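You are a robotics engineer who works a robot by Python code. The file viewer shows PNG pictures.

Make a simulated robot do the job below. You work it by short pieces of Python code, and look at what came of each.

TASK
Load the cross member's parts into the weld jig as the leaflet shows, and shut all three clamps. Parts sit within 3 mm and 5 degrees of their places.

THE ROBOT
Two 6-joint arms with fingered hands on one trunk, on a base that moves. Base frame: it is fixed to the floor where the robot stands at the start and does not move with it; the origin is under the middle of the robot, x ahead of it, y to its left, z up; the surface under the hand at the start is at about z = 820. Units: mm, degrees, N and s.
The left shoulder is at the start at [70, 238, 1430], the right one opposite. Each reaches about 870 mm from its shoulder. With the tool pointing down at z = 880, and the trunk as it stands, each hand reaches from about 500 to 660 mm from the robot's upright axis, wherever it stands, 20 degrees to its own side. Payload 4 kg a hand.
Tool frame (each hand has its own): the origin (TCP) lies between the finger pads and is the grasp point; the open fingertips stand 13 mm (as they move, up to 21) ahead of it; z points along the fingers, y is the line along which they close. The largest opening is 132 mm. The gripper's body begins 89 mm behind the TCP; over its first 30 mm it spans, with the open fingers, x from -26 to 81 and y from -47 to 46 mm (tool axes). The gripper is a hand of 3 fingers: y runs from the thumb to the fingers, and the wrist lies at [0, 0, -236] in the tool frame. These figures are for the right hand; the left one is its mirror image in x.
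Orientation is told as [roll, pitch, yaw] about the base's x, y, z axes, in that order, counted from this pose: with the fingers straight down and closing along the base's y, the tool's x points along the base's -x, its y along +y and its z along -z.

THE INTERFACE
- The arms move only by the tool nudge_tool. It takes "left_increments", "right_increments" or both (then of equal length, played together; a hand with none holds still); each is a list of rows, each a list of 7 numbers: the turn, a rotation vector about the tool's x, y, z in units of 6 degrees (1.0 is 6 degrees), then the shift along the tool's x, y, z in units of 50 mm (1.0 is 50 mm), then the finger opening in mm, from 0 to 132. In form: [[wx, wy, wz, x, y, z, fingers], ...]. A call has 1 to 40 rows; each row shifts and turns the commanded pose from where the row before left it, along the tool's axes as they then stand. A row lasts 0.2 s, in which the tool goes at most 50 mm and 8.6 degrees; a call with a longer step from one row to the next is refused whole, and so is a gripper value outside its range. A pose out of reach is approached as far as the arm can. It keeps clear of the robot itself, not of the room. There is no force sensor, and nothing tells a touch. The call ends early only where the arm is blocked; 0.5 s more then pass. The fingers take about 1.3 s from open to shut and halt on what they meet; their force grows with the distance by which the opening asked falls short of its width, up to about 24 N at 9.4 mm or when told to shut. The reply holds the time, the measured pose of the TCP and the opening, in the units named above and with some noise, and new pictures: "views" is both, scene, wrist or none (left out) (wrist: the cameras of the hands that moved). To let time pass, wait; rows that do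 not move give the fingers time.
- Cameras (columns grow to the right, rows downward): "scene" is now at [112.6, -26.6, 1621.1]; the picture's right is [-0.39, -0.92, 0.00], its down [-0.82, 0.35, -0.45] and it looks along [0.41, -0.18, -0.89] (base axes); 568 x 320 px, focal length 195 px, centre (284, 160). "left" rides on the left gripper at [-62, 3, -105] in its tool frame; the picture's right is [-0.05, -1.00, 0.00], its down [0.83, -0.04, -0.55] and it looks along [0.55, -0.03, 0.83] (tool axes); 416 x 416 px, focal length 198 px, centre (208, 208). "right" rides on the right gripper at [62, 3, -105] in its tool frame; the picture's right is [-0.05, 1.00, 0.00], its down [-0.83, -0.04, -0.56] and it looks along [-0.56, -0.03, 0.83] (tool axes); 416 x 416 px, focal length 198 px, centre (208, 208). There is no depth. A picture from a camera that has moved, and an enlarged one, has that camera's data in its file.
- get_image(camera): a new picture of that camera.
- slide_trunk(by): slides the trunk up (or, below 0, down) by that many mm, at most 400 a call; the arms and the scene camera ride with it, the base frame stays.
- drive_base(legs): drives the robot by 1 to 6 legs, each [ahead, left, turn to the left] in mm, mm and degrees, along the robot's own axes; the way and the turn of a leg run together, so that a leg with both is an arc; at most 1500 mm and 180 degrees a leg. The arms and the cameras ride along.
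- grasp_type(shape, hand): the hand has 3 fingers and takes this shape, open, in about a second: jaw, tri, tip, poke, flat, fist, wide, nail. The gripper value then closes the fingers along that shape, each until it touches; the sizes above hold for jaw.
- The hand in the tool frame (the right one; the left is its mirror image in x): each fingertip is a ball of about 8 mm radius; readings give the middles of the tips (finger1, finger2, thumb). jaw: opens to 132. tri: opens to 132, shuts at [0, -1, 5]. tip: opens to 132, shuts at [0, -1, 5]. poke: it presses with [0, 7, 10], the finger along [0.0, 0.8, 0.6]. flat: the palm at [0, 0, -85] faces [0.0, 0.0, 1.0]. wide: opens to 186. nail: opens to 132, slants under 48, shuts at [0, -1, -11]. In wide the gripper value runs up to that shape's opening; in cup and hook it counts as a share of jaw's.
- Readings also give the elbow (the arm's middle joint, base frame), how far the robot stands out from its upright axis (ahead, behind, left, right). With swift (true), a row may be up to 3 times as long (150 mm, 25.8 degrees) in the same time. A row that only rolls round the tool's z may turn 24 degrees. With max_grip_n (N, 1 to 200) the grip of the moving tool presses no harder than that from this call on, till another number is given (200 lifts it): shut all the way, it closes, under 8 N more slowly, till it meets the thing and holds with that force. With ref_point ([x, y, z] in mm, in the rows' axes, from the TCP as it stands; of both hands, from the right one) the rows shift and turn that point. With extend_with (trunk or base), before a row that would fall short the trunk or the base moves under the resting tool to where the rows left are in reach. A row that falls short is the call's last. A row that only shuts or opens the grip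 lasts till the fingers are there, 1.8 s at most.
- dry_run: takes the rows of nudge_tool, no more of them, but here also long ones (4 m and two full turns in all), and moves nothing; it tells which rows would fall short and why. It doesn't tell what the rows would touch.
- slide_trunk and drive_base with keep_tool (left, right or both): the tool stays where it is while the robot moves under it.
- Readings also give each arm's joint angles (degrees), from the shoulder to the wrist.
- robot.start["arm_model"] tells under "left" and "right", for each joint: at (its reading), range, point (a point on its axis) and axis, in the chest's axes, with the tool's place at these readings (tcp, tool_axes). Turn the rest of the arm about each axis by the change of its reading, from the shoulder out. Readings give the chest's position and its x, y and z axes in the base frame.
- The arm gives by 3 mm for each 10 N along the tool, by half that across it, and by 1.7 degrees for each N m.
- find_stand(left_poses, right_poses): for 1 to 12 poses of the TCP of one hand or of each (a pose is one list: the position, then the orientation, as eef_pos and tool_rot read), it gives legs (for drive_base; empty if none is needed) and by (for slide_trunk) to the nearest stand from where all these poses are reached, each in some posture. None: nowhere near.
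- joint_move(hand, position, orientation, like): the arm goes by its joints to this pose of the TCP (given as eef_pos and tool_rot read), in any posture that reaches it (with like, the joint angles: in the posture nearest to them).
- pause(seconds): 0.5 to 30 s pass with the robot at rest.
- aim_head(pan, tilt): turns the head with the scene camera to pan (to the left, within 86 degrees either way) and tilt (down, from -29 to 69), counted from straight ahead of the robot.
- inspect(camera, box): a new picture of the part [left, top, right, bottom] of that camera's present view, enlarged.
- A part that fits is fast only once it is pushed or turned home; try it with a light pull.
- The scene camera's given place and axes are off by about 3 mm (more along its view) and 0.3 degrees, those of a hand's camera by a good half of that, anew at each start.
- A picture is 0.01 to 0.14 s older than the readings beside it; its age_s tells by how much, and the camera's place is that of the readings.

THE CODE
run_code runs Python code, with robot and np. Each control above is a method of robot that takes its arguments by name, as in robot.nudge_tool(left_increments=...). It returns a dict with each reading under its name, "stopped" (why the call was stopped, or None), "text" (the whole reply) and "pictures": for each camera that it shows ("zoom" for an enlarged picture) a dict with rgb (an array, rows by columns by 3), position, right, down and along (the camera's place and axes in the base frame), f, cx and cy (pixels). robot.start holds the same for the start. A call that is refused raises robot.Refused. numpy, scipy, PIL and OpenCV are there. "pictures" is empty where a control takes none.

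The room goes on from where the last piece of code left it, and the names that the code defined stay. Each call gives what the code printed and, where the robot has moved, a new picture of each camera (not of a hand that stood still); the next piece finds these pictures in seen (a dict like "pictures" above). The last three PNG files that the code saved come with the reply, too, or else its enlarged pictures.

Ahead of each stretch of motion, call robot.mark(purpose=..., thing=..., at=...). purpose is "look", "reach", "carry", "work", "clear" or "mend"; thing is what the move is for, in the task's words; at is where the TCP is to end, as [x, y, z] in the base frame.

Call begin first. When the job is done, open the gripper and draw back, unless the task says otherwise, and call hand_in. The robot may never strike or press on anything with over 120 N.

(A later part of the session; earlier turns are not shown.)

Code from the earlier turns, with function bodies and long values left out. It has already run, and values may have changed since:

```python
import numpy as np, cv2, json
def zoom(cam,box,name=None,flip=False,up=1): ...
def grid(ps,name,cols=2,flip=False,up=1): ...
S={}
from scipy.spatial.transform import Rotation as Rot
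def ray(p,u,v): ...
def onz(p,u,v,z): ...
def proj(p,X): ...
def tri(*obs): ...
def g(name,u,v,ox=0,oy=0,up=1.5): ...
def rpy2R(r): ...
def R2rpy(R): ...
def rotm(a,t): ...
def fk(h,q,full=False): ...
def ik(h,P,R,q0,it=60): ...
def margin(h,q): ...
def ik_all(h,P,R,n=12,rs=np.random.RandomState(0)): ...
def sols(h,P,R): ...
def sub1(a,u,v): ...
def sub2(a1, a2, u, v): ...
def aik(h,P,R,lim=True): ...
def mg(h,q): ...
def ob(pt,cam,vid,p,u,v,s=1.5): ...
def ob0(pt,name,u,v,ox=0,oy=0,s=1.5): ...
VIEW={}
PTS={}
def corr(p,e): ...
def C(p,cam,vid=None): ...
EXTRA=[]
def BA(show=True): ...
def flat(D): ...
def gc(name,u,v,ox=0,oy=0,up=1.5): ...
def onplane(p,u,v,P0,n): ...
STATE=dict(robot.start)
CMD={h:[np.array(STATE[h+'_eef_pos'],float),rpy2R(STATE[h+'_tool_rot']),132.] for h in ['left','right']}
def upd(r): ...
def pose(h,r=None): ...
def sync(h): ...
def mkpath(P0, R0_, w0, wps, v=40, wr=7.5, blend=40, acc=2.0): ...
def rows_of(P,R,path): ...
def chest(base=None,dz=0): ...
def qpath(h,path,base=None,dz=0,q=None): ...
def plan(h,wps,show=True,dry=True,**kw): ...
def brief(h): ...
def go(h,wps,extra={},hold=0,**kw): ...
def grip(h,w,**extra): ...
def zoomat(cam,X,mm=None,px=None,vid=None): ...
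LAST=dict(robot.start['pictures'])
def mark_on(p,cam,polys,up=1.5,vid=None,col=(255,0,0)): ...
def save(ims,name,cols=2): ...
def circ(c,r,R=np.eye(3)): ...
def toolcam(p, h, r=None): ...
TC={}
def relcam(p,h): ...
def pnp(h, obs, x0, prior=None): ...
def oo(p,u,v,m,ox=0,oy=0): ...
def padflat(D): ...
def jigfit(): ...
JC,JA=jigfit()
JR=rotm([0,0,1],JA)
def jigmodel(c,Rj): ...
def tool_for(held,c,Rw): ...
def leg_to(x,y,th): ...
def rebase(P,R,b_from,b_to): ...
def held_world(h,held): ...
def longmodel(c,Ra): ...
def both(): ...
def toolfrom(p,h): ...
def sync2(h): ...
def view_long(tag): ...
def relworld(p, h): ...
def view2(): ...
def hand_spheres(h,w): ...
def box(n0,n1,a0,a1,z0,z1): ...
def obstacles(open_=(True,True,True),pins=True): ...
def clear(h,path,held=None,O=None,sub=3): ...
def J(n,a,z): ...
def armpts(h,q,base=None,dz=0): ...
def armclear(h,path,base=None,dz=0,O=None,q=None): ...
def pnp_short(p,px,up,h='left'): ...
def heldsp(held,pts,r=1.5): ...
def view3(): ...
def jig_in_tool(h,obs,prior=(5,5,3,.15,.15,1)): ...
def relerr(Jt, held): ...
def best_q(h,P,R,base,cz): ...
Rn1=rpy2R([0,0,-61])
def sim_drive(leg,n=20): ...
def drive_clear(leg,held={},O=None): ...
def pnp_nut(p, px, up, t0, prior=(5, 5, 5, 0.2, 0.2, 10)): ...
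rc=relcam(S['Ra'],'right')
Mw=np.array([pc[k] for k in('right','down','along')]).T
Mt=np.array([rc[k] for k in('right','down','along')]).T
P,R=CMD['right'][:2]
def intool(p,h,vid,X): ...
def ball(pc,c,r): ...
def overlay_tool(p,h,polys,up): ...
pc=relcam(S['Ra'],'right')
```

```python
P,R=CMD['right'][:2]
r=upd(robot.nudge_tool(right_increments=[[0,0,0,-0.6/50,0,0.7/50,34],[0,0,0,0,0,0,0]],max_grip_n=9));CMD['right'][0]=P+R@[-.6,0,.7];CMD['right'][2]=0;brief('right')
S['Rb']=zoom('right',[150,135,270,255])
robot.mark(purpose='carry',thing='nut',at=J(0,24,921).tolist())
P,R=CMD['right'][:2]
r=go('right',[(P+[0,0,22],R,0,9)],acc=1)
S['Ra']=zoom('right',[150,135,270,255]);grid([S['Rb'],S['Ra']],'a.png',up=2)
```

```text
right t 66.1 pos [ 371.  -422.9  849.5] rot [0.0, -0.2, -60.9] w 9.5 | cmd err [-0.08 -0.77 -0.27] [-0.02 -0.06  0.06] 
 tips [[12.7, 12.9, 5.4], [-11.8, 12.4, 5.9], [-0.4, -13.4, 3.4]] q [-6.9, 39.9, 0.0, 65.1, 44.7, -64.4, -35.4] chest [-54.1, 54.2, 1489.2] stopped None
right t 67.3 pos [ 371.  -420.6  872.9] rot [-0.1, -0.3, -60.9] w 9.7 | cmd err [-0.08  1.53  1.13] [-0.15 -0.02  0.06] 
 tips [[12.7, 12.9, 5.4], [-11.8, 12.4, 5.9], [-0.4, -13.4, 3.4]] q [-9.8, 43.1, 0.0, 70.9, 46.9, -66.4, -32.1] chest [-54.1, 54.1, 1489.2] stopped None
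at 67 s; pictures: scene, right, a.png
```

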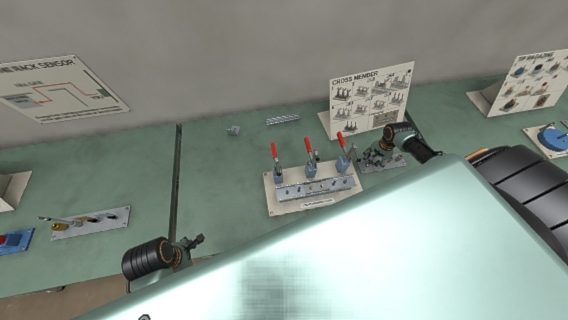

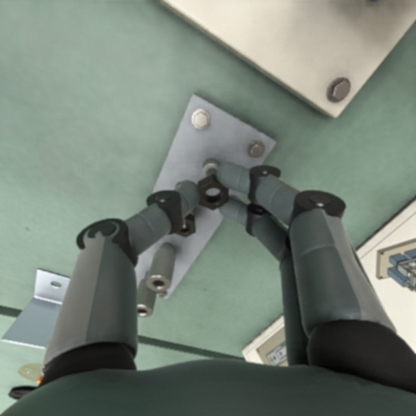

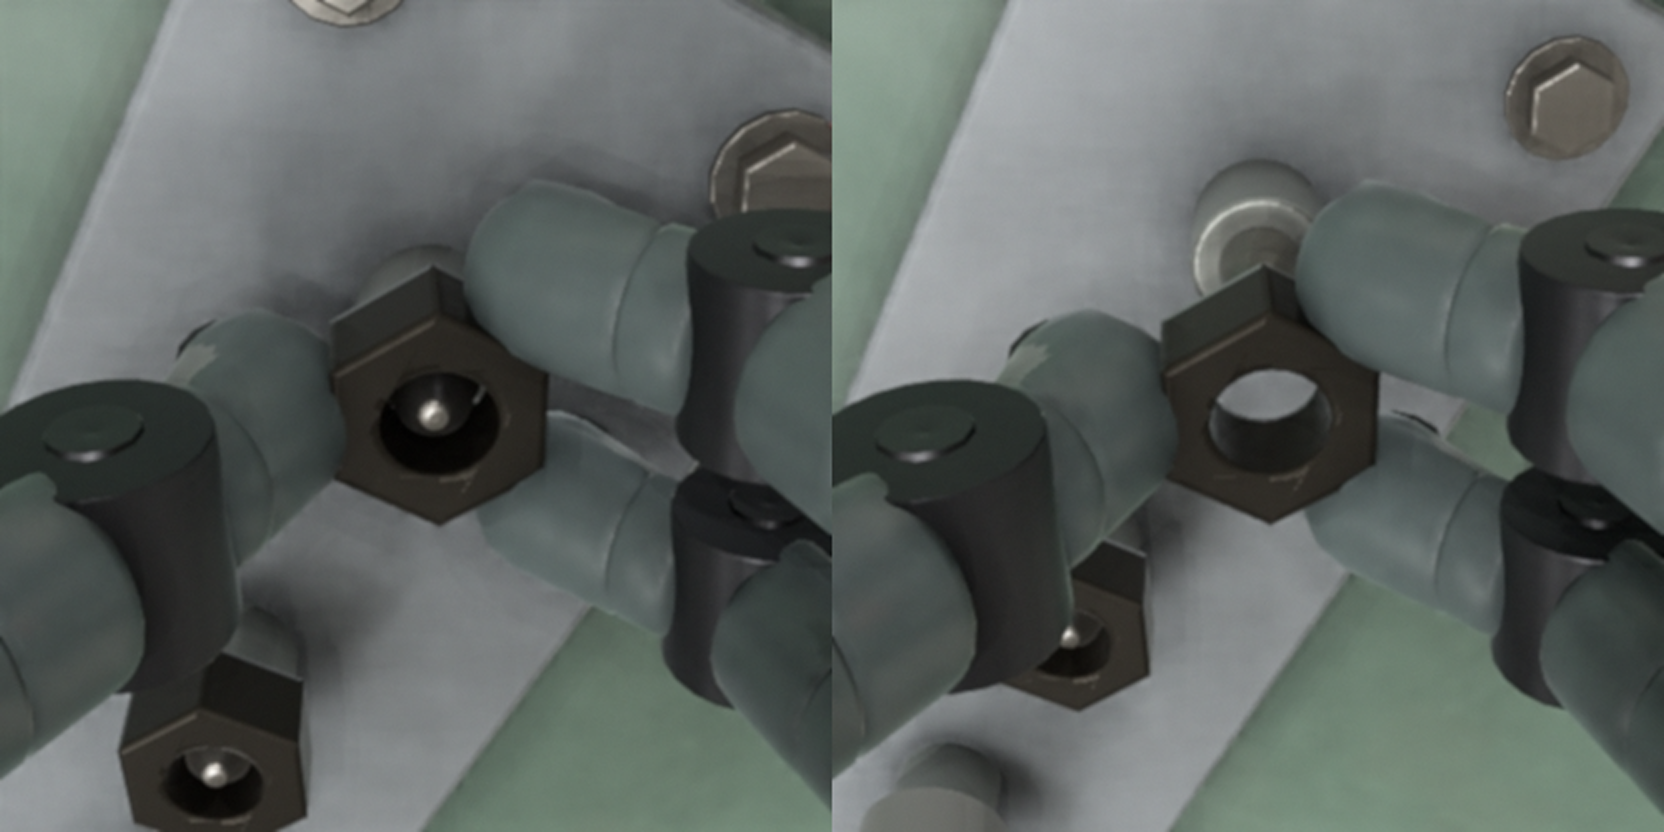

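```python
NM=[(10.97*np.cos(a),-10.97*np.sin(a),0) for a in np.radians([0,60,120,180,240,300])];NM+=[(NM[0][0],NM[0][1],-10),(NM[5][0],NM[5][1],-10)]
Rnut=np.diag([1.,-1,-1])
def pnp_nut2(p,px,up,ox=0,oy=0): return pnp('right',[(p,(uv[0]-ox)/up,(uv[1]-oy)/up,m) for uv,m in zip(px,NM) if uv is not None],(np.array([0,1,1.]),Rnut),[1,5,3,8,8,10])
HN=pnp_nut2(S['Ra'],[(1272,315),(1381,370),(1378,465),(1271,522),None,(1166,376),(1264,263),(1162,322)],2,832)
print('axis',HN[1][:,2])
print(np.round(STATE['robot x, y, heading'],1))
Rp=rpy2R([0,0,-1.1])
wps=[(J(45,-275,915),[0,0,-50],0,35),(J(-25,-200,962),[0,0,-28],0),(J(-28,-100,966),[0,0,-8],0),(J(-8,10,962),Rp,0,35),(J(0,23,941),Rp,0,14)]
path,rows=plan('right',wps,v=42);hs=np.array([[0,1,6,12.]]);clear('right',path,hs);armclear('right',path)
```

```text
pnp [-1.28  2.23  1.76  3.5   3.    1.78] sd [0.36 0.08 0.67 0.89 0.87 0.5 ] res [ 0.63  0.49  0.18 -1.81 -1.11  1.92  1.14 -0.3  -0.76  0.36 -0.11 -0.2   0.02 -0.63]
axis [-0.05  0.06 -1.  ]
[-52.5  53.9  10.9]
[ 366. -420.  878.] [ -0.  -0. -59.] 0 ([-11.0, 44.0, 0.0, 72.0, 48.0, -67.0, -33.0], 48)
[ 352. -415.  896.] [ -0.  -0. -55.] 0 ([-17.0, 48.0, 0.0, 80.0, 50.0, -67.0, -32.0], 48)
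[ 331. -401.  917.] [ -0.  -0. -48.] 0 ([-25.0, 53.0, 0.0, 90.0, 53.0, -65.0, -31.0], 41)
[ 309. -379.  934.] [  0.   0. -41.] 0 ([-33.0, 58.0, 0.0, 99.0, 54.0, -62.0, -30.0], 33)
[ 287. -354.  949.] [  0.   0. -34.] 0 ([-40.0, 63.0, 0.0, 107.0, 53.0, -60.0, -27.0], 26)
[ 272. -326.  960.] [  0.   0. -27.] 0 ([-42.0, 63.0, 0.0, 114.0, 49.0, -62.0, -28.0], 24)
[ 267. -292.  964.] [  0.   0. -20.] 0 ([-38.0, 55.0, 0.0, 118.0, 43.0, -70.0, -36.0], 26)
[ 267. -257.  965.] [  0.   0. -13.] 0 ([-34.0, 43.0, 0.0, 120.0, 36.0, -80.0, -46.0], 24)
[ 270. -222.  965.] [ 0.  0. -8.] 0 ([-30.0, 32.0, 0.0, 121.0, 27.0, -88.0, -55.0], 23)
[ 276. -189.  964.] [ 0.  0. -5.] 0 ([-26.0, 21.0, 0.0, 121.0, 19.0, -94.0, -63.0], 21)
[ 282. -157.  963.] [ 0.  0. -3.] 0 ([-23.0, 10.0, 0.0, 120.0, 10.0, -98.0, -71.0], 17)
[ 288. -131.  959.] [ 0.  0. -2.] 0 ([-20.0, 3.0, 0.0, 119.0, 3.0, -98.0, -76.0], 17)
[ 293. -118.  951.] [ 0.  0. -1.] 0 ([-19.0, -1.0, 0.0, 116.0, -1.0, -97.0, -78.0], 18)
[ 296. -113.  944.] [ 0.  0. -1.] 0 ([-18.0, -2.0, 0.0, 114.0, -2.0, -96.0, -79.0], 19)
[ 297. -111.  941.] [ 0.  0. -1.] 0 ([-18.0, -2.0, 0.0, 114.0, -2.0, -96.0, -79.0], 19)
every row is in reach
right fingertips at the last pose, as now bent (base frame): [[286.0, -97.0, 936.0], [310.0, -97.0, 935.0], [297.0, -124.0, 937.0]]
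clear [('pad2', (8.9, 5)), ('spin2', (11.2, 5)), ('held-pin-75', (11.3, 9)), ('pin-75', (11.4, 9)), ('pin75', (14.9, 14)), ('pad1', (30.2, 14))]
arm [('arm2', (91.2, 0)), ('pad1', (91.4, 14)), ('spin1', (95.5, 14))] last q [-18.  -2.   0. 114.  -2. -96. -79.] elbow [ -14.81 -167.48 1176.26]
at 67 s; pictures: scene
```

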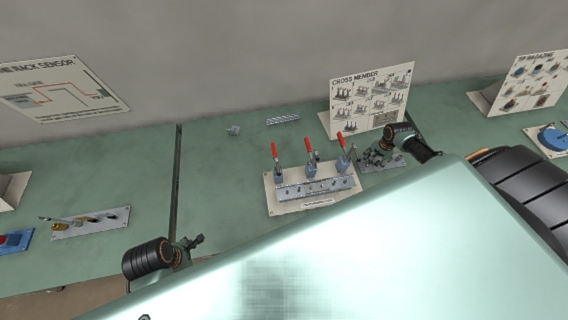

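```python
Rp=rpy2R([0,0,-1.1])@rotm([1,0,0],-2)
def tcp_for(X,R,t): return np.array(X)-R@t
nb=HN[0]+HN[1]@[0,0,-10]
Pb=tcp_for(J(0,24,925),Rp,nb);print(Pb)
wps=[(J(40,-275,915),[0,0,-50],0,35),(J(-34,-205,962),[0,0,-26],0),(J(-34,-100,966),[0,0,-8],0),(J(-8,10,960),Rp,0,35),(Pb,Rp,0,14)]
path,rows=plan('right',wps,v=42,show=False);clear('right',path,hs)
r=go('right',wps,v=42,hold=1);sync2('right')
def view4():
    S['Ra']=zoom('right',[165,140,260,235]);S['Rb']=zoom('right',[60,60,360,360])
    grid([S['Ra'],S['Rb']],'a.png',up=2)
    LAST['scene']=robot.get_image(camera='scene')['pictures']['scene']
    S['sa']=zoomat('scene',J(0,0,915),px=53);save([mark_on(S['sa'],'scene',[],2)],'b.png',1)
view4()
```

```text
[ 296.25 -112.3   936.66]
every row is in reach
right fingertips at the last pose, as now bent (base frame): [[285.0, -98.0, 933.0], [309.0, -98.0, 932.0], [296.0, -125.0, 933.0]]
clear [('pin-75', (12.6, 9)), ('held-pin-75', (13.8, 9)), ('pin75', (14.4, 14)), ('pad2', (18.1, 6)), ('spin2', (19.3, 6)), ('pad1', (30.7, 14))]
right t 71.5 pos [ 296.9 -111.8  937.5] rot [1.8, -0.2, -0.9] w 9.4 | cmd err [0.65 0.5  0.84] [-0.2 -0.2  0.2] 
 tips [[12.7, 12.9, 5.4], [-11.8, 12.4, 5.9], [-0.4, -13.4, 3.4]] q [-18.8, -0.2, 0.0, 113.8, 1.6, -94.5, -78.0] chest [-55.7, 53.9, 1489.5] stopped None
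sync [ 296.9 -111.8  937.5] [ 296.01 -113.54  938.62]
at 71 s; pictures: scene, right, a.png, b.png
```

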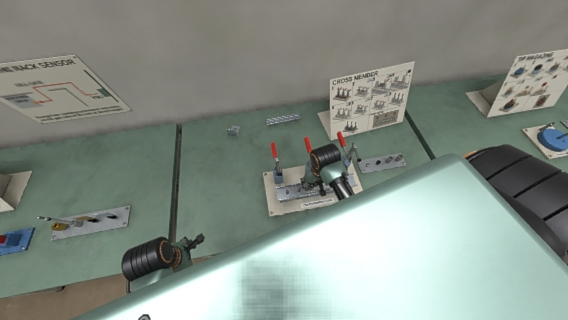

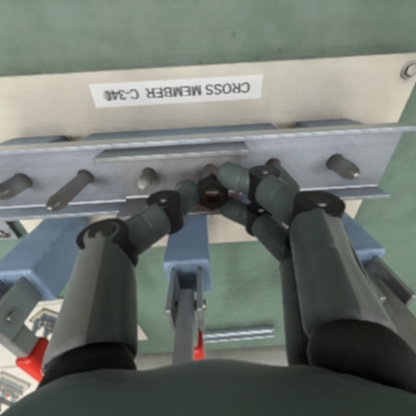

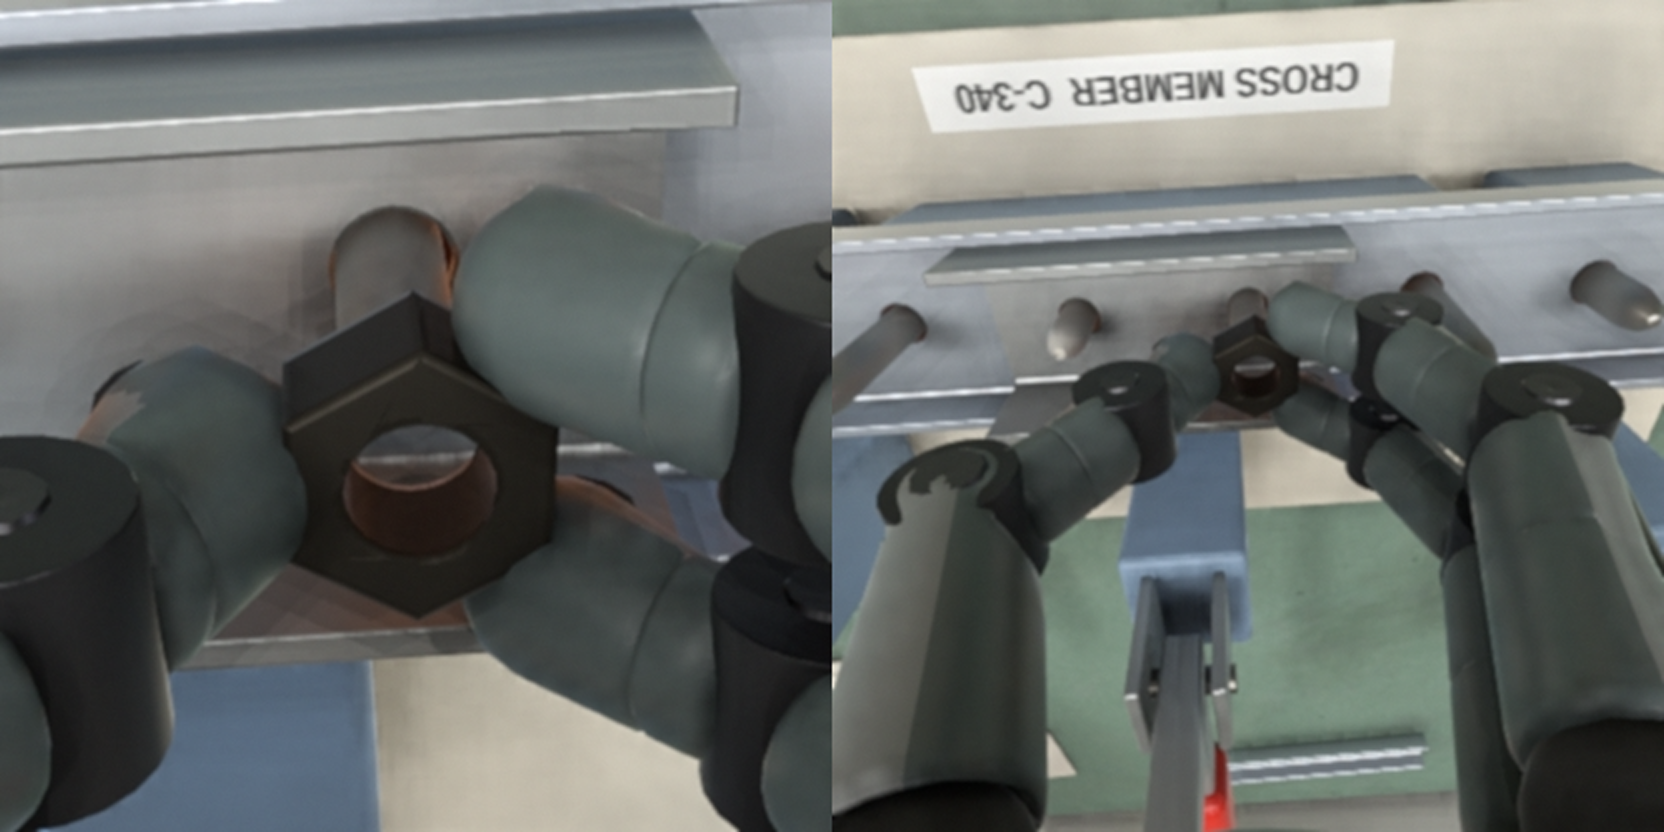

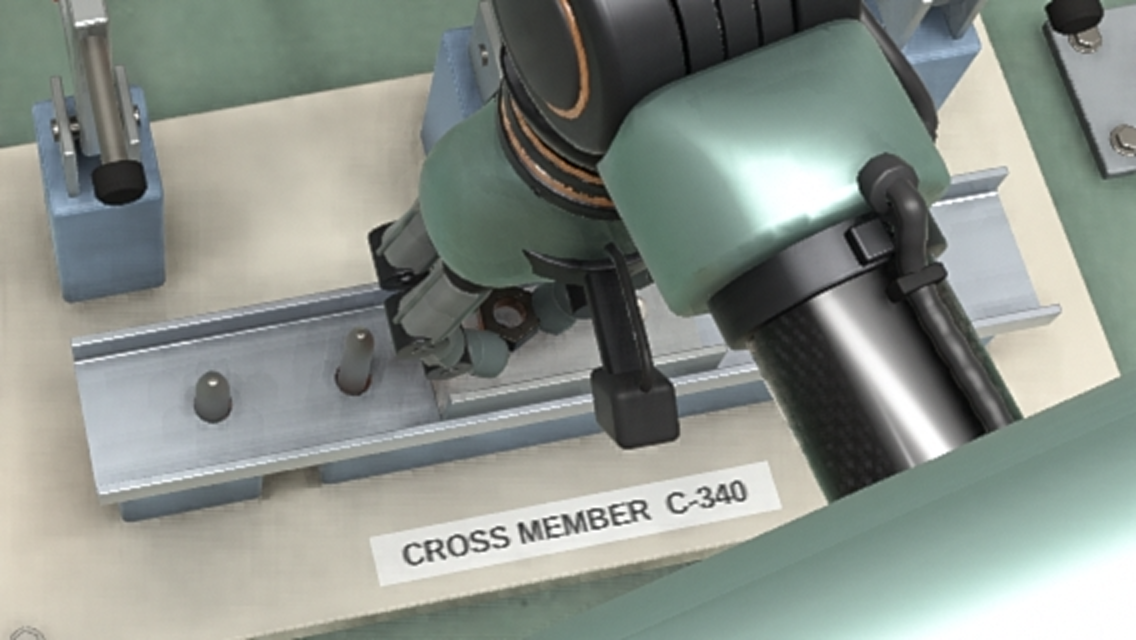

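```python
def jigpts_view(h,pts,name='a.png',px=70,cols=3):
    # enlarged pictures around jig-frame points (origin long floor top), with the prediction marked
    P,R=CMD[h][:2];ims=[];ps=[]
    LAST[h]=robot.get_image(camera=h)['pictures'][h]
    for m in pts:
        Xt=R.T@(JC+[0,0,3]+JR@np.array(m,float)-P);u,v=proj(relcam(LAST[h],h),Xt)
        u=np.clip(u,px/2,416-px/2);v=np.clip(v,px/2,416-px/2)
        p=zoom(h,[u-px/2,v-px/2,u+px/2,v+px/2]);ps.append(p);im=p['rgb'].copy();uv=proj(relcam(p,h),Xt)
        cv2.circle(im,(int(uv[0]),int(uv[1])),2,(255,0,0),-1);ims.append(im)
    save(ims,name,cols);return ps
MP=[(0,-24,25.4),(0,-75,47.3),(0,125,26.8),(-23.7,-47.7,29.8),(-23.7,47.7,29.8),(0,24,3)]
ps=jigpts_view('right',MP)
```

```text
at 71 s; pictures: a.png
```

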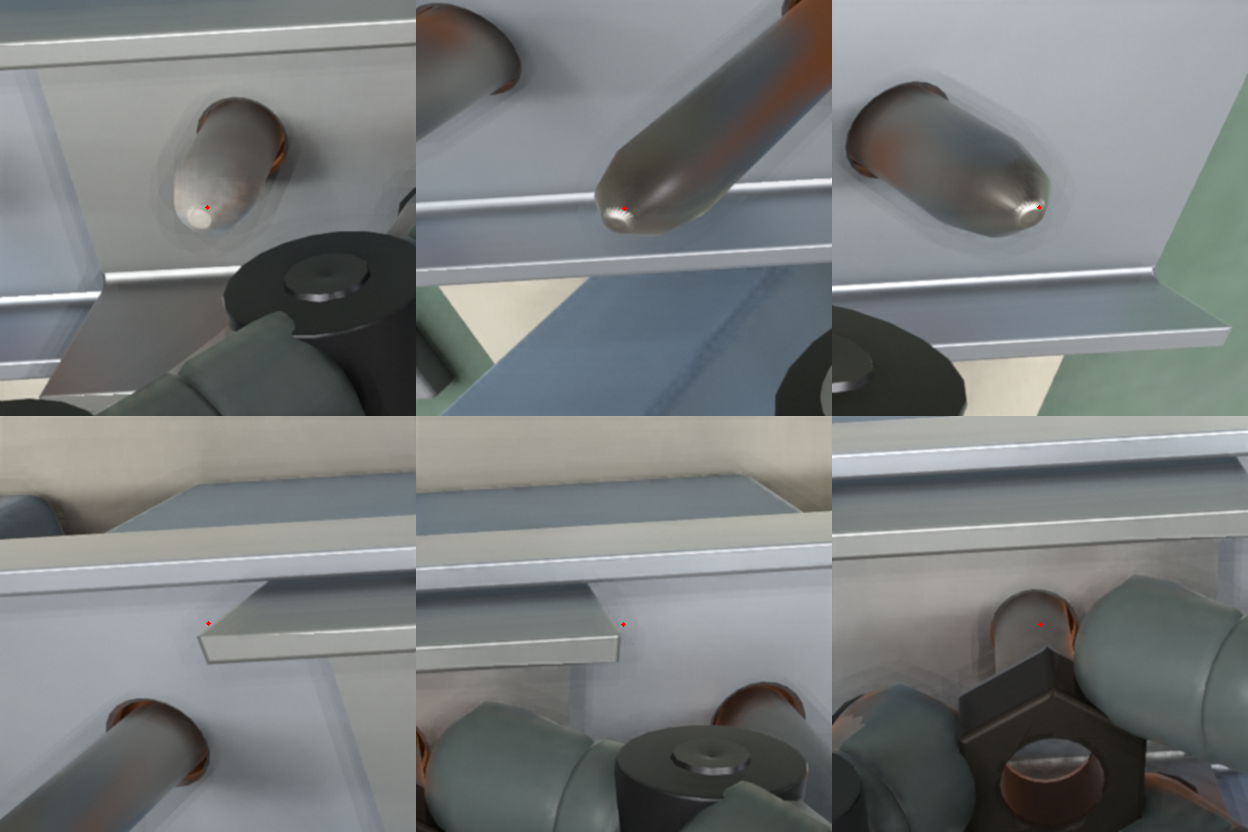

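```python
def obs_from(ps,MP,px,cols=3): return [(p,uv[0]-416*(i%cols),uv[1]-416*(i//cols),m) for i,(p,m,uv) in enumerate(zip(ps,MP,px)) if uv is not None]
Jt=jig_in_tool('right',obs_from(ps,MP,[(199,218),(618,222),(1031,214),(198,636),(619,635),(1033,632)]),prior=(5,5,3,.3,.3,1))
HN=pnp_nut2(S['Ra'],[(421,353),(559,428),(553,542),(419,618),None,(285,432),(413,291),(283,369)],2)
nb=HN[0]+HN[1]@[0,0,-10]
print('nut top',Jt[1].T@(HN[0]-Jt[0]),'bottom',Jt[1].T@(nb-Jt[0]),'axis',Jt[1].T@HN[1][:,2])
for t_ in STATE['right_fingertips']: print(Jt[1].T@(np.array(t_)-Jt[0]))
```

```text
pnp [ -1.04 -23.88  43.98   0.24   0.33  -0.03] sd [0.11 0.05 0.09 0.08 0.17 0.05] res [ 2.19 -0.12 -1.84  0.39  0.4   0.68  1.32  0.28 -2.33 -0.41  0.77 -0.98]
pnp [-1.69  1.96  2.3   3.42  1.92  1.9 ] sd [0.3  0.06 0.55 0.71 0.7  0.4 ] res [ 0.58  1.52 -0.55 -3.79 -0.91  4.3   1.64 -0.45  0.31  0.29 -1.12  0.2   0.05 -2.25]
nut top [ 0.23 24.37 42.56] bottom [-0.03 24.13 32.56] axis [0.03 0.02 1.  ]
[-14.18  35.36  39.73]
[10.33 34.96 39.41]
[-1.    9.05 40.91]
at 71 s; pictures: none, as the robot has not moved
```

```python
P,R=CMD['right'][:2]
r=go('right',[(P+[0.6,-0.1,-3],R,0,5),(P+[0.6,-0.1,-16.5],R,0,5)],acc=1)
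view4()
```

```text
right t 72.7 pos [ 297.2 -111.6  921.2] rot [1.8, -0.2, -0.9] w 9.4 | cmd err [ 0.14  1.17 -0.36] [ 0.03 -0.06 -0.01] 
 tips [[12.5, 12.2, 5.4], [-12.1, 12.6, 5.1], [0.7, -15.5, 4.3]] q [-18.6, -0.1, 0.0, 110.6, 1.7, -91.4, -78.1] chest [-55.7, 54.0, 1489.5] stopped None
at 73 s; pictures: scene, right, a.png, b.png
```

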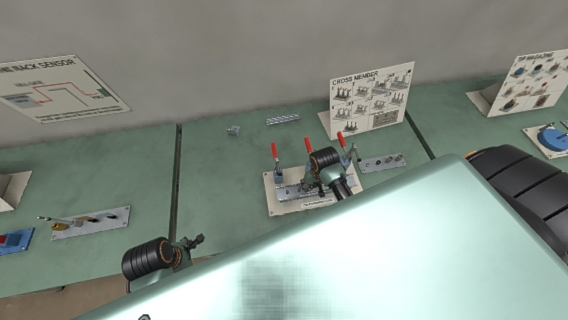

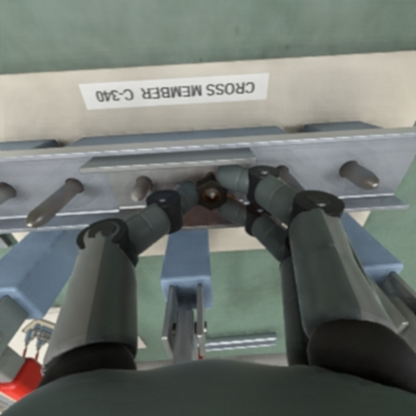

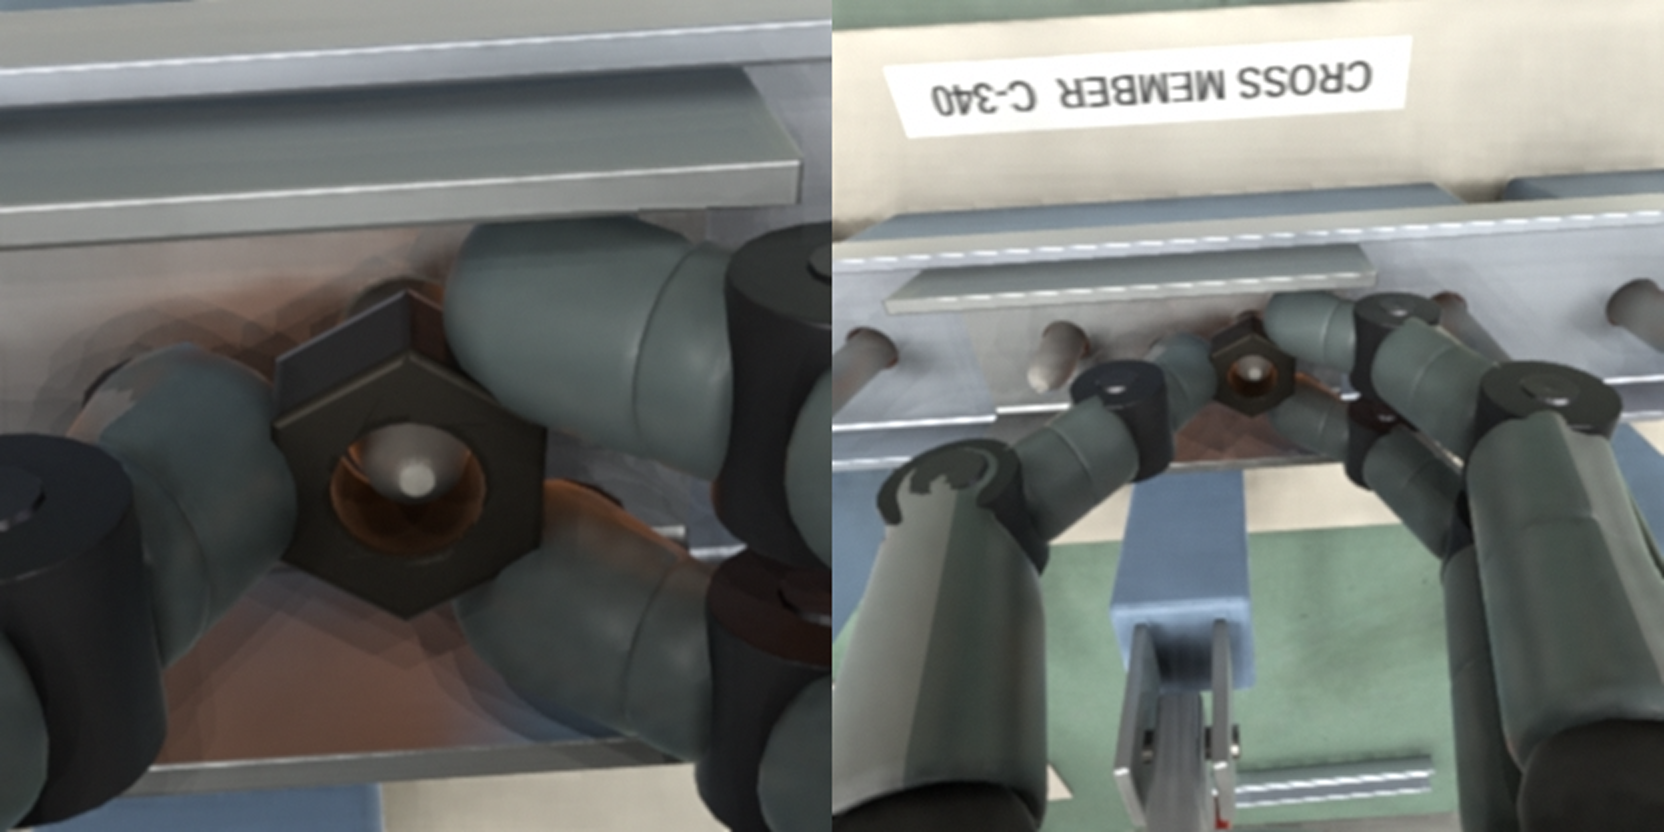

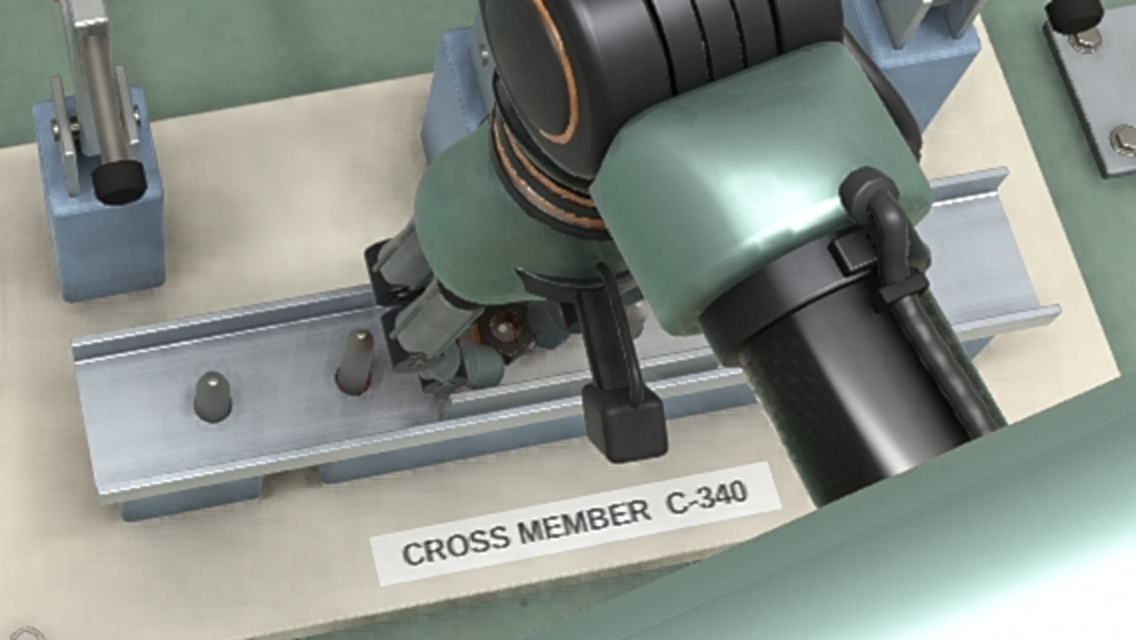

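```python
robot.mark(purpose='clear',thing='nut',at=J(-8,10,962).tolist())
r=grip('right',24)
view4()
```

```text
right t 73.9 pos [ 297.2 -111.6  921.4] rot [1.8, -0.3, -0.9] w 24.2 | cmd err [ 0.14  1.17 -0.16] [ 0.03 -0.16 -0.01] 
 tips [[12.0, 19.0, 4.8], [-12.2, 19.2, 4.8], [0.2, -21.1, 4.1]] q [-18.6, -0.1, 0.0, 110.6, 1.7, -91.5, -78.1] chest [-55.7, 54.0, 1489.5] stopped None
at 74 s; pictures: scene, right, a.png, b.png
```

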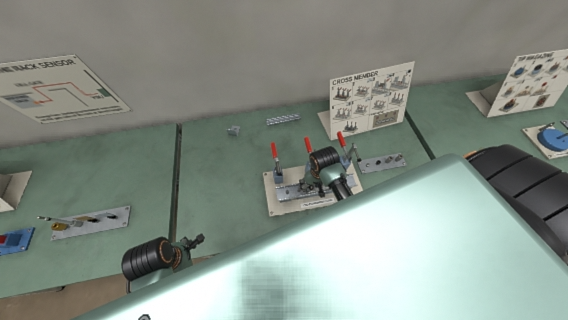

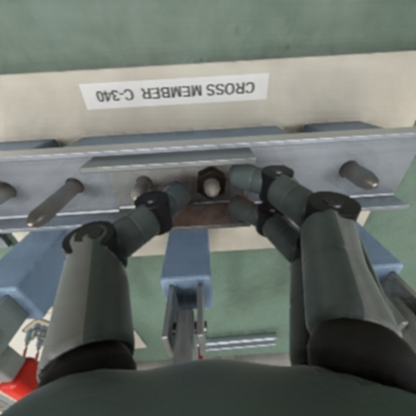

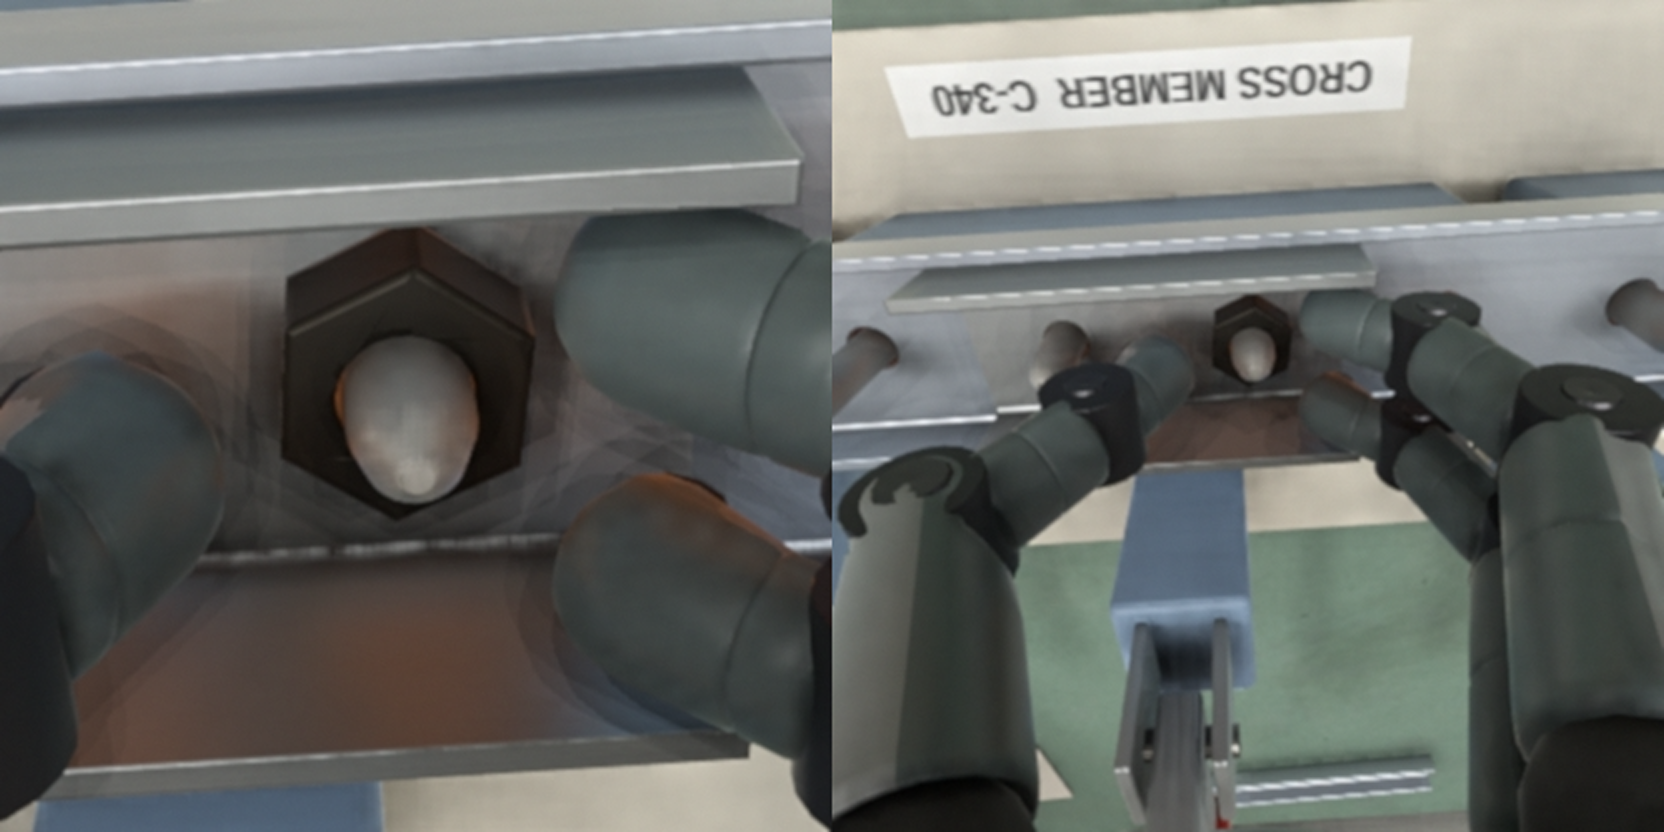

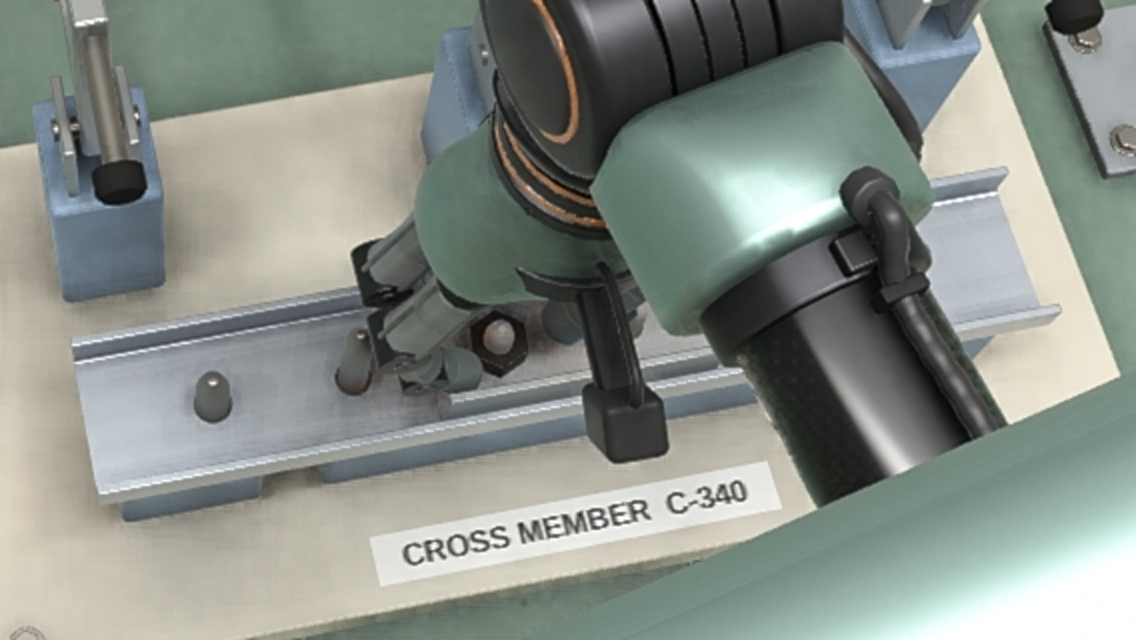

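```python
Nn=pnp('right',[(S['Ra'],uv[0]/2,uv[1]/2,m) for uv,m in zip([(416,268),(533,340),(521,462),(398,520),(281,457),(287,335)],NM)],(np.array([0,1,15.]),Rnut),[5,5,10,1,1,10])
P,R=CMD['right'][:2];print(JR.T@(P+R@Nn[0]-JC-[0,0,3]),Rot.from_matrix(JR.T@R@Nn[1]).as_euler('xyz',degrees=True))
N2=PTS['n2'].copy()
wps=[(P+[0,0,20],None,24,14),(J(-10,8,964),[0,0,-2],28,30),(J(-34,-100,966),[0,0,-8],32),(J(-34,-205,962),[0,0,-26],34),(J(45,-305,915),[0,0,-54],34),([N2[0],N2[1],888],Rn1,34,30),(np.r_[N2[:2],870]-Rn1@[0,1.3,0],Rn1,34,14)]
path,rows=plan('right',wps,v=42);clear('right',path)
```

```text
pnp [-1.58  1.03 16.63  1.2   0.4   5.46] sd [0.43 0.06 0.84 0.8  0.8  0.4 ] res [-0.91  0.53  0.31 -0.02 -0.27  1.17  0.35 -0.35  1.24  0.22 -0.65 -1.52]
[ 1.68 23.06 12.26] [ -0.56  -0.37 174.78]
[ 297. -113.  925.] [ 2. -0. -1.] 24 ([-19.0, 0.0, 0.0, 111.0, 2.0, -92.0, -78.0], 23)
[ 296. -114.  935.] [ 2. -0. -1.] 24 ([-19.0, 0.0, 0.0, 113.0, 2.0, -94.0, -78.0], 21)
[ 291. -122.  952.] [ 1. -0. -2.] 26 ([-20.0, 1.0, 0.0, 117.0, 2.0, -97.0, -77.0], 18)
[ 282. -147.  963.] [ 0. -0. -3.] 29 ([-22.0, 8.0, 0.0, 120.0, 7.0, -98.0, -72.0], 17)
[ 273. -185.  965.] [-0.  0. -5.] 30 ([-26.0, 19.0, 0.0, 122.0, 17.0, -94.0, -64.0], 21)
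[ 264. -224.  965.] [-0.  0. -8.] 32 ([-31.0, 33.0, 0.0, 122.0, 28.0, -87.0, -54.0], 22)
[ 260. -264.  965.] [ -0.   0. -13.] 33 ([-36.0, 46.0, 0.0, 121.0, 37.0, -77.0, -44.0], 23)
[ 259. -304.  963.] [  0.   0. -20.] 33 ([-42.0, 60.0, 0.0, 118.0, 45.0, -65.0, -33.0], 24)
[ 265. -339.  958.] [  0.   0. -27.] 34 ([-46.0, 69.0, 0.0, 113.0, 52.0, -56.0, -26.0], 20)
[ 281. -368.  948.] [  0.   0. -34.] 34 ([-43.0, 67.0, 0.0, 106.0, 56.0, -55.0, -27.0], 23)
[ 301. -394.  936.] [  0.   0. -41.] 34 ([-36.0, 63.0, 0.0, 98.0, 58.0, -58.0, -29.0], 30)
[ 321. -420.  924.] [  0.   0. -49.] 34 ([-29.0, 58.0, 0.0, 90.0, 58.0, -61.0, -31.0], 37)
[ 340. -443.  911.] [  0.   0. -54.] 34 ([-22.0, 54.0, 0.0, 80.0, 58.0, -63.0, -33.0], 44)
[ 358. -460.  897.] [  0.   0. -59.] 34 ([-14.0, 50.0, 0.0, 71.0, 56.0, -65.0, -37.0], 50)
[ 368. -469.  883.] [  0.   0. -61.] 34 ([-9.0, 47.0, 0.0, 64.0, 53.0, -65.0, -40.0], 50)
[ 370. -471.  873.] [  0.   0. -61.] 34 ([-6.0, 46.0, 0.0, 60.0, 52.0, -64.0, -41.0], 51)
[ 369. -471.  870.] [  0.   0. -61.] 34 ([-6.0, 45.0, 0.0, 59.0, 52.0, -64.0, -42.0], 51)
every row is in reach
right fingertips at the last pose, as now bent (base frame): [[380.0, -449.0, 862.0], [392.0, -470.0, 862.0], [350.0, -480.0, 863.0]]
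clear [('pin75', (4.8, 0)), ('pin-75', (13.6, 6)), ('pad2', (17.1, 8)), ('spin2', (18.5, 8)), ('pad1', (28.9, 0)), ('spin1', (30.1, 0))]
at 74 s; pictures: scene
```

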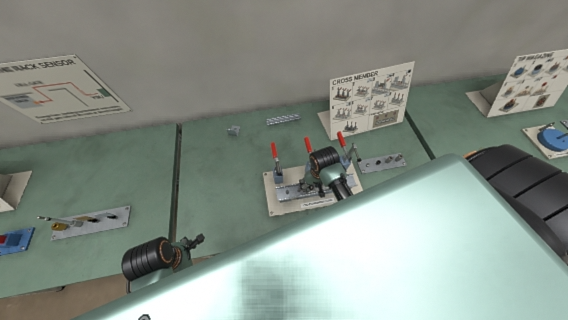

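```python
robot.mark(purpose='reach',thing='nut',at=[float(N2[0]),float(N2[1]),850.])
r=go('right',wps,v=42);sync2('right')
S['Ra']=zoom('right',[130,110,290,270],'a.png',up=2.5)
```

```text
right t 78.4 pos [ 368.2 -468.8  867.9] rot [-0.1, 0.4, -61.0] w 33.7 | cmd err [-1.17  2.48 -2.1 ] [0.3  0.28 0.  ] 
 tips [[11.8, 24.7, 4.5], [-12.8, 24.5, 5.9], [0.0, -25.8, 4.2]] q [-6.4, 45.1, 0.0, 60.0, 52.1, -63.8, -41.6] chest [-53.9, 52.9, 1489.6] stopped None
sync [ 368.2 -468.8  867.9] [ 367.82 -470.29  866.86]
at 78 s; pictures: scene, right, a.png
```

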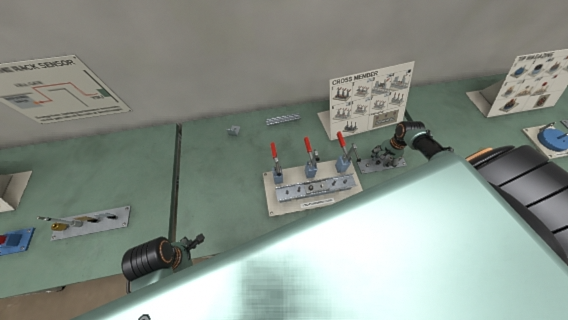

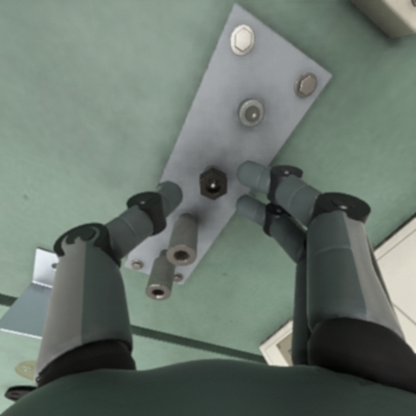

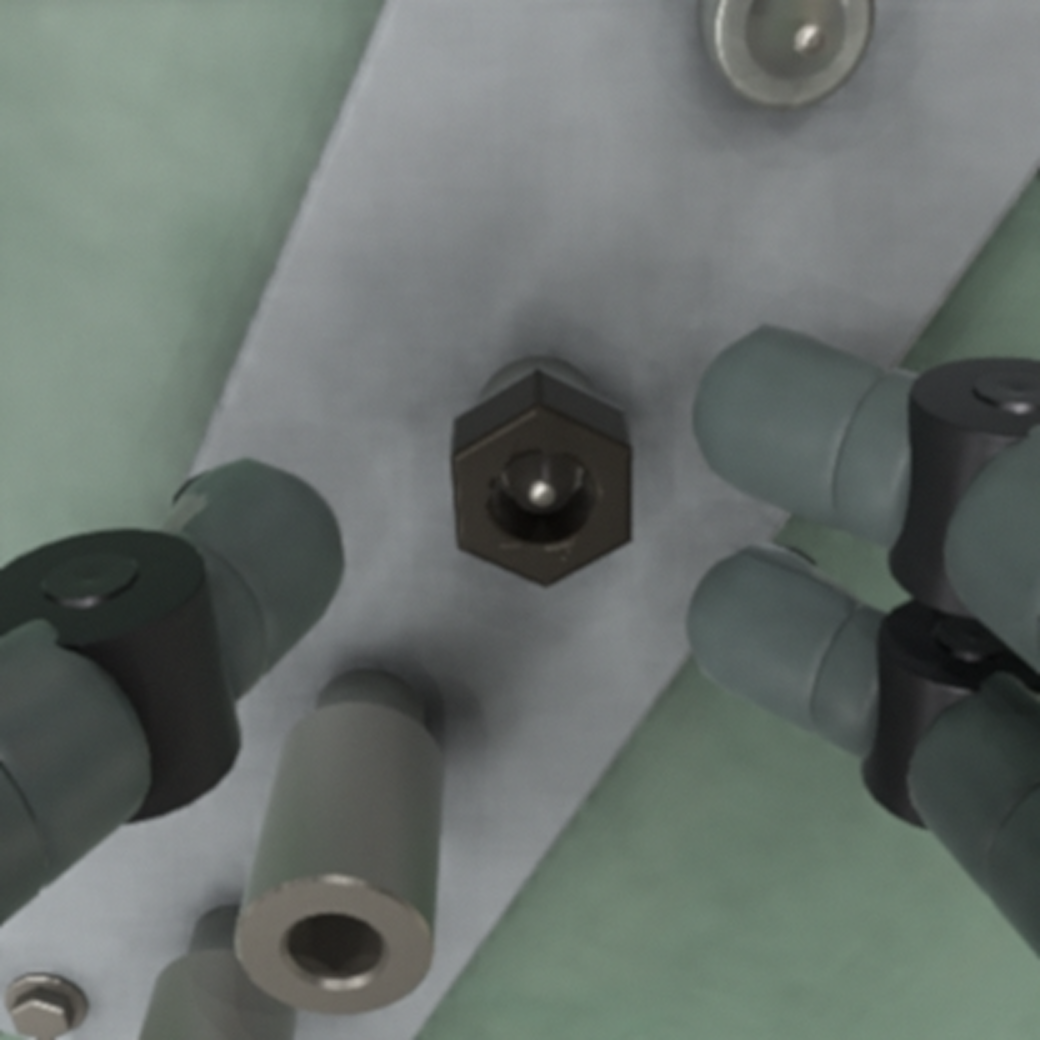

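```python
Nt=pnp_nut(S['Ra'],[(540,403),(633,446),(632,540),(546,586),(458,546),(453,457)],2.5,[0,0,20],prior=(10,10,10,.2,.2,10))
for n,uv in [('n2',(544,499)),('sl1',(334,946)),('tb0',(40,1018))]: ob(n,'right','right10',S['Ra'],uv[0]/2.5,uv[1]/2.5,.8)
BA(['n','sl']);tb=intool(S['Ra'],'right','right10',PTS['n2']);print(tb,tb+[-1.15,0,1.6])
est=(Nt[0]+tb+[-1.15,0,1.6])/2
dl=est-np.array([-1.2,1.6,1.8]);print(dl)
P,R=CMD['right'][:2]
r=go('right',[(P+R@dl,R,34,9)],acc=1)
S['Rb']=zoom('right',[150,135,270,255],'a.png',up=2)
```

```text
pnp [-3.29  2.56 18.24  0.01 -0.    0.14] sd [0.67 0.11 1.29 0.2  0.2  0.6 ] res [ 0.11 -0.   -0.1   0.72  0.03 -0.27  0.29 -0.14  0.27  0.21 -0.58 -0.53]
scene [ 0.93 -4.74  3.28 -0.1  -0.57 -0.16] +- [1.73 2.08 1.25 0.13 0.1  0.08]
left [ 0.93  0.84  0.58 -0.05 -0.02 -0.06] +- [0.88 0.89 0.91 0.11 0.11 0.11]
right [-1.42  0.62  0.83  0.03  0.14 -0.06] +- [0.91 0.94 1.52 0.12 0.13 0.12]
rms 0.36800166742591434 bad [('sc2', 'scene0', [-2.5, -1.8])]
n1 [ 371.69 -420.82  850.22] [0.79 0.89 1.65]
n2 [ 370.73 -470.69  850.21] [0.83 0.97 1.65]
sl1 [ 370.08 -521.02  871.28] [0.88 1.03 1.62]
sl2 [ 369.23 -571.03  871.27] [0.94 1.11 1.62]
[-2.28  2.27 16.35] [-3.43  2.27 17.95]
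[-2.16  0.81 16.3 ]
right t 79.3 pos [ 370.6 -471.1  851.2] rot [-0.1, 0.4, -61.0] w 33.7 | cmd err [ 0.91 -0.14  0.13] [ 0.03  0.01 -0.07] 
 tips [[11.8, 24.7, 4.5], [-12.8, 24.5, 5.9], [0.0, -25.8, 4.2]] q [-2.9, 42.8, 0.0, 54.2, 50.4, -62.3, -45.0] chest [-53.4, 53.0, 1489.6] stopped None
at 79 s; pictures: scene, right, a.png
```

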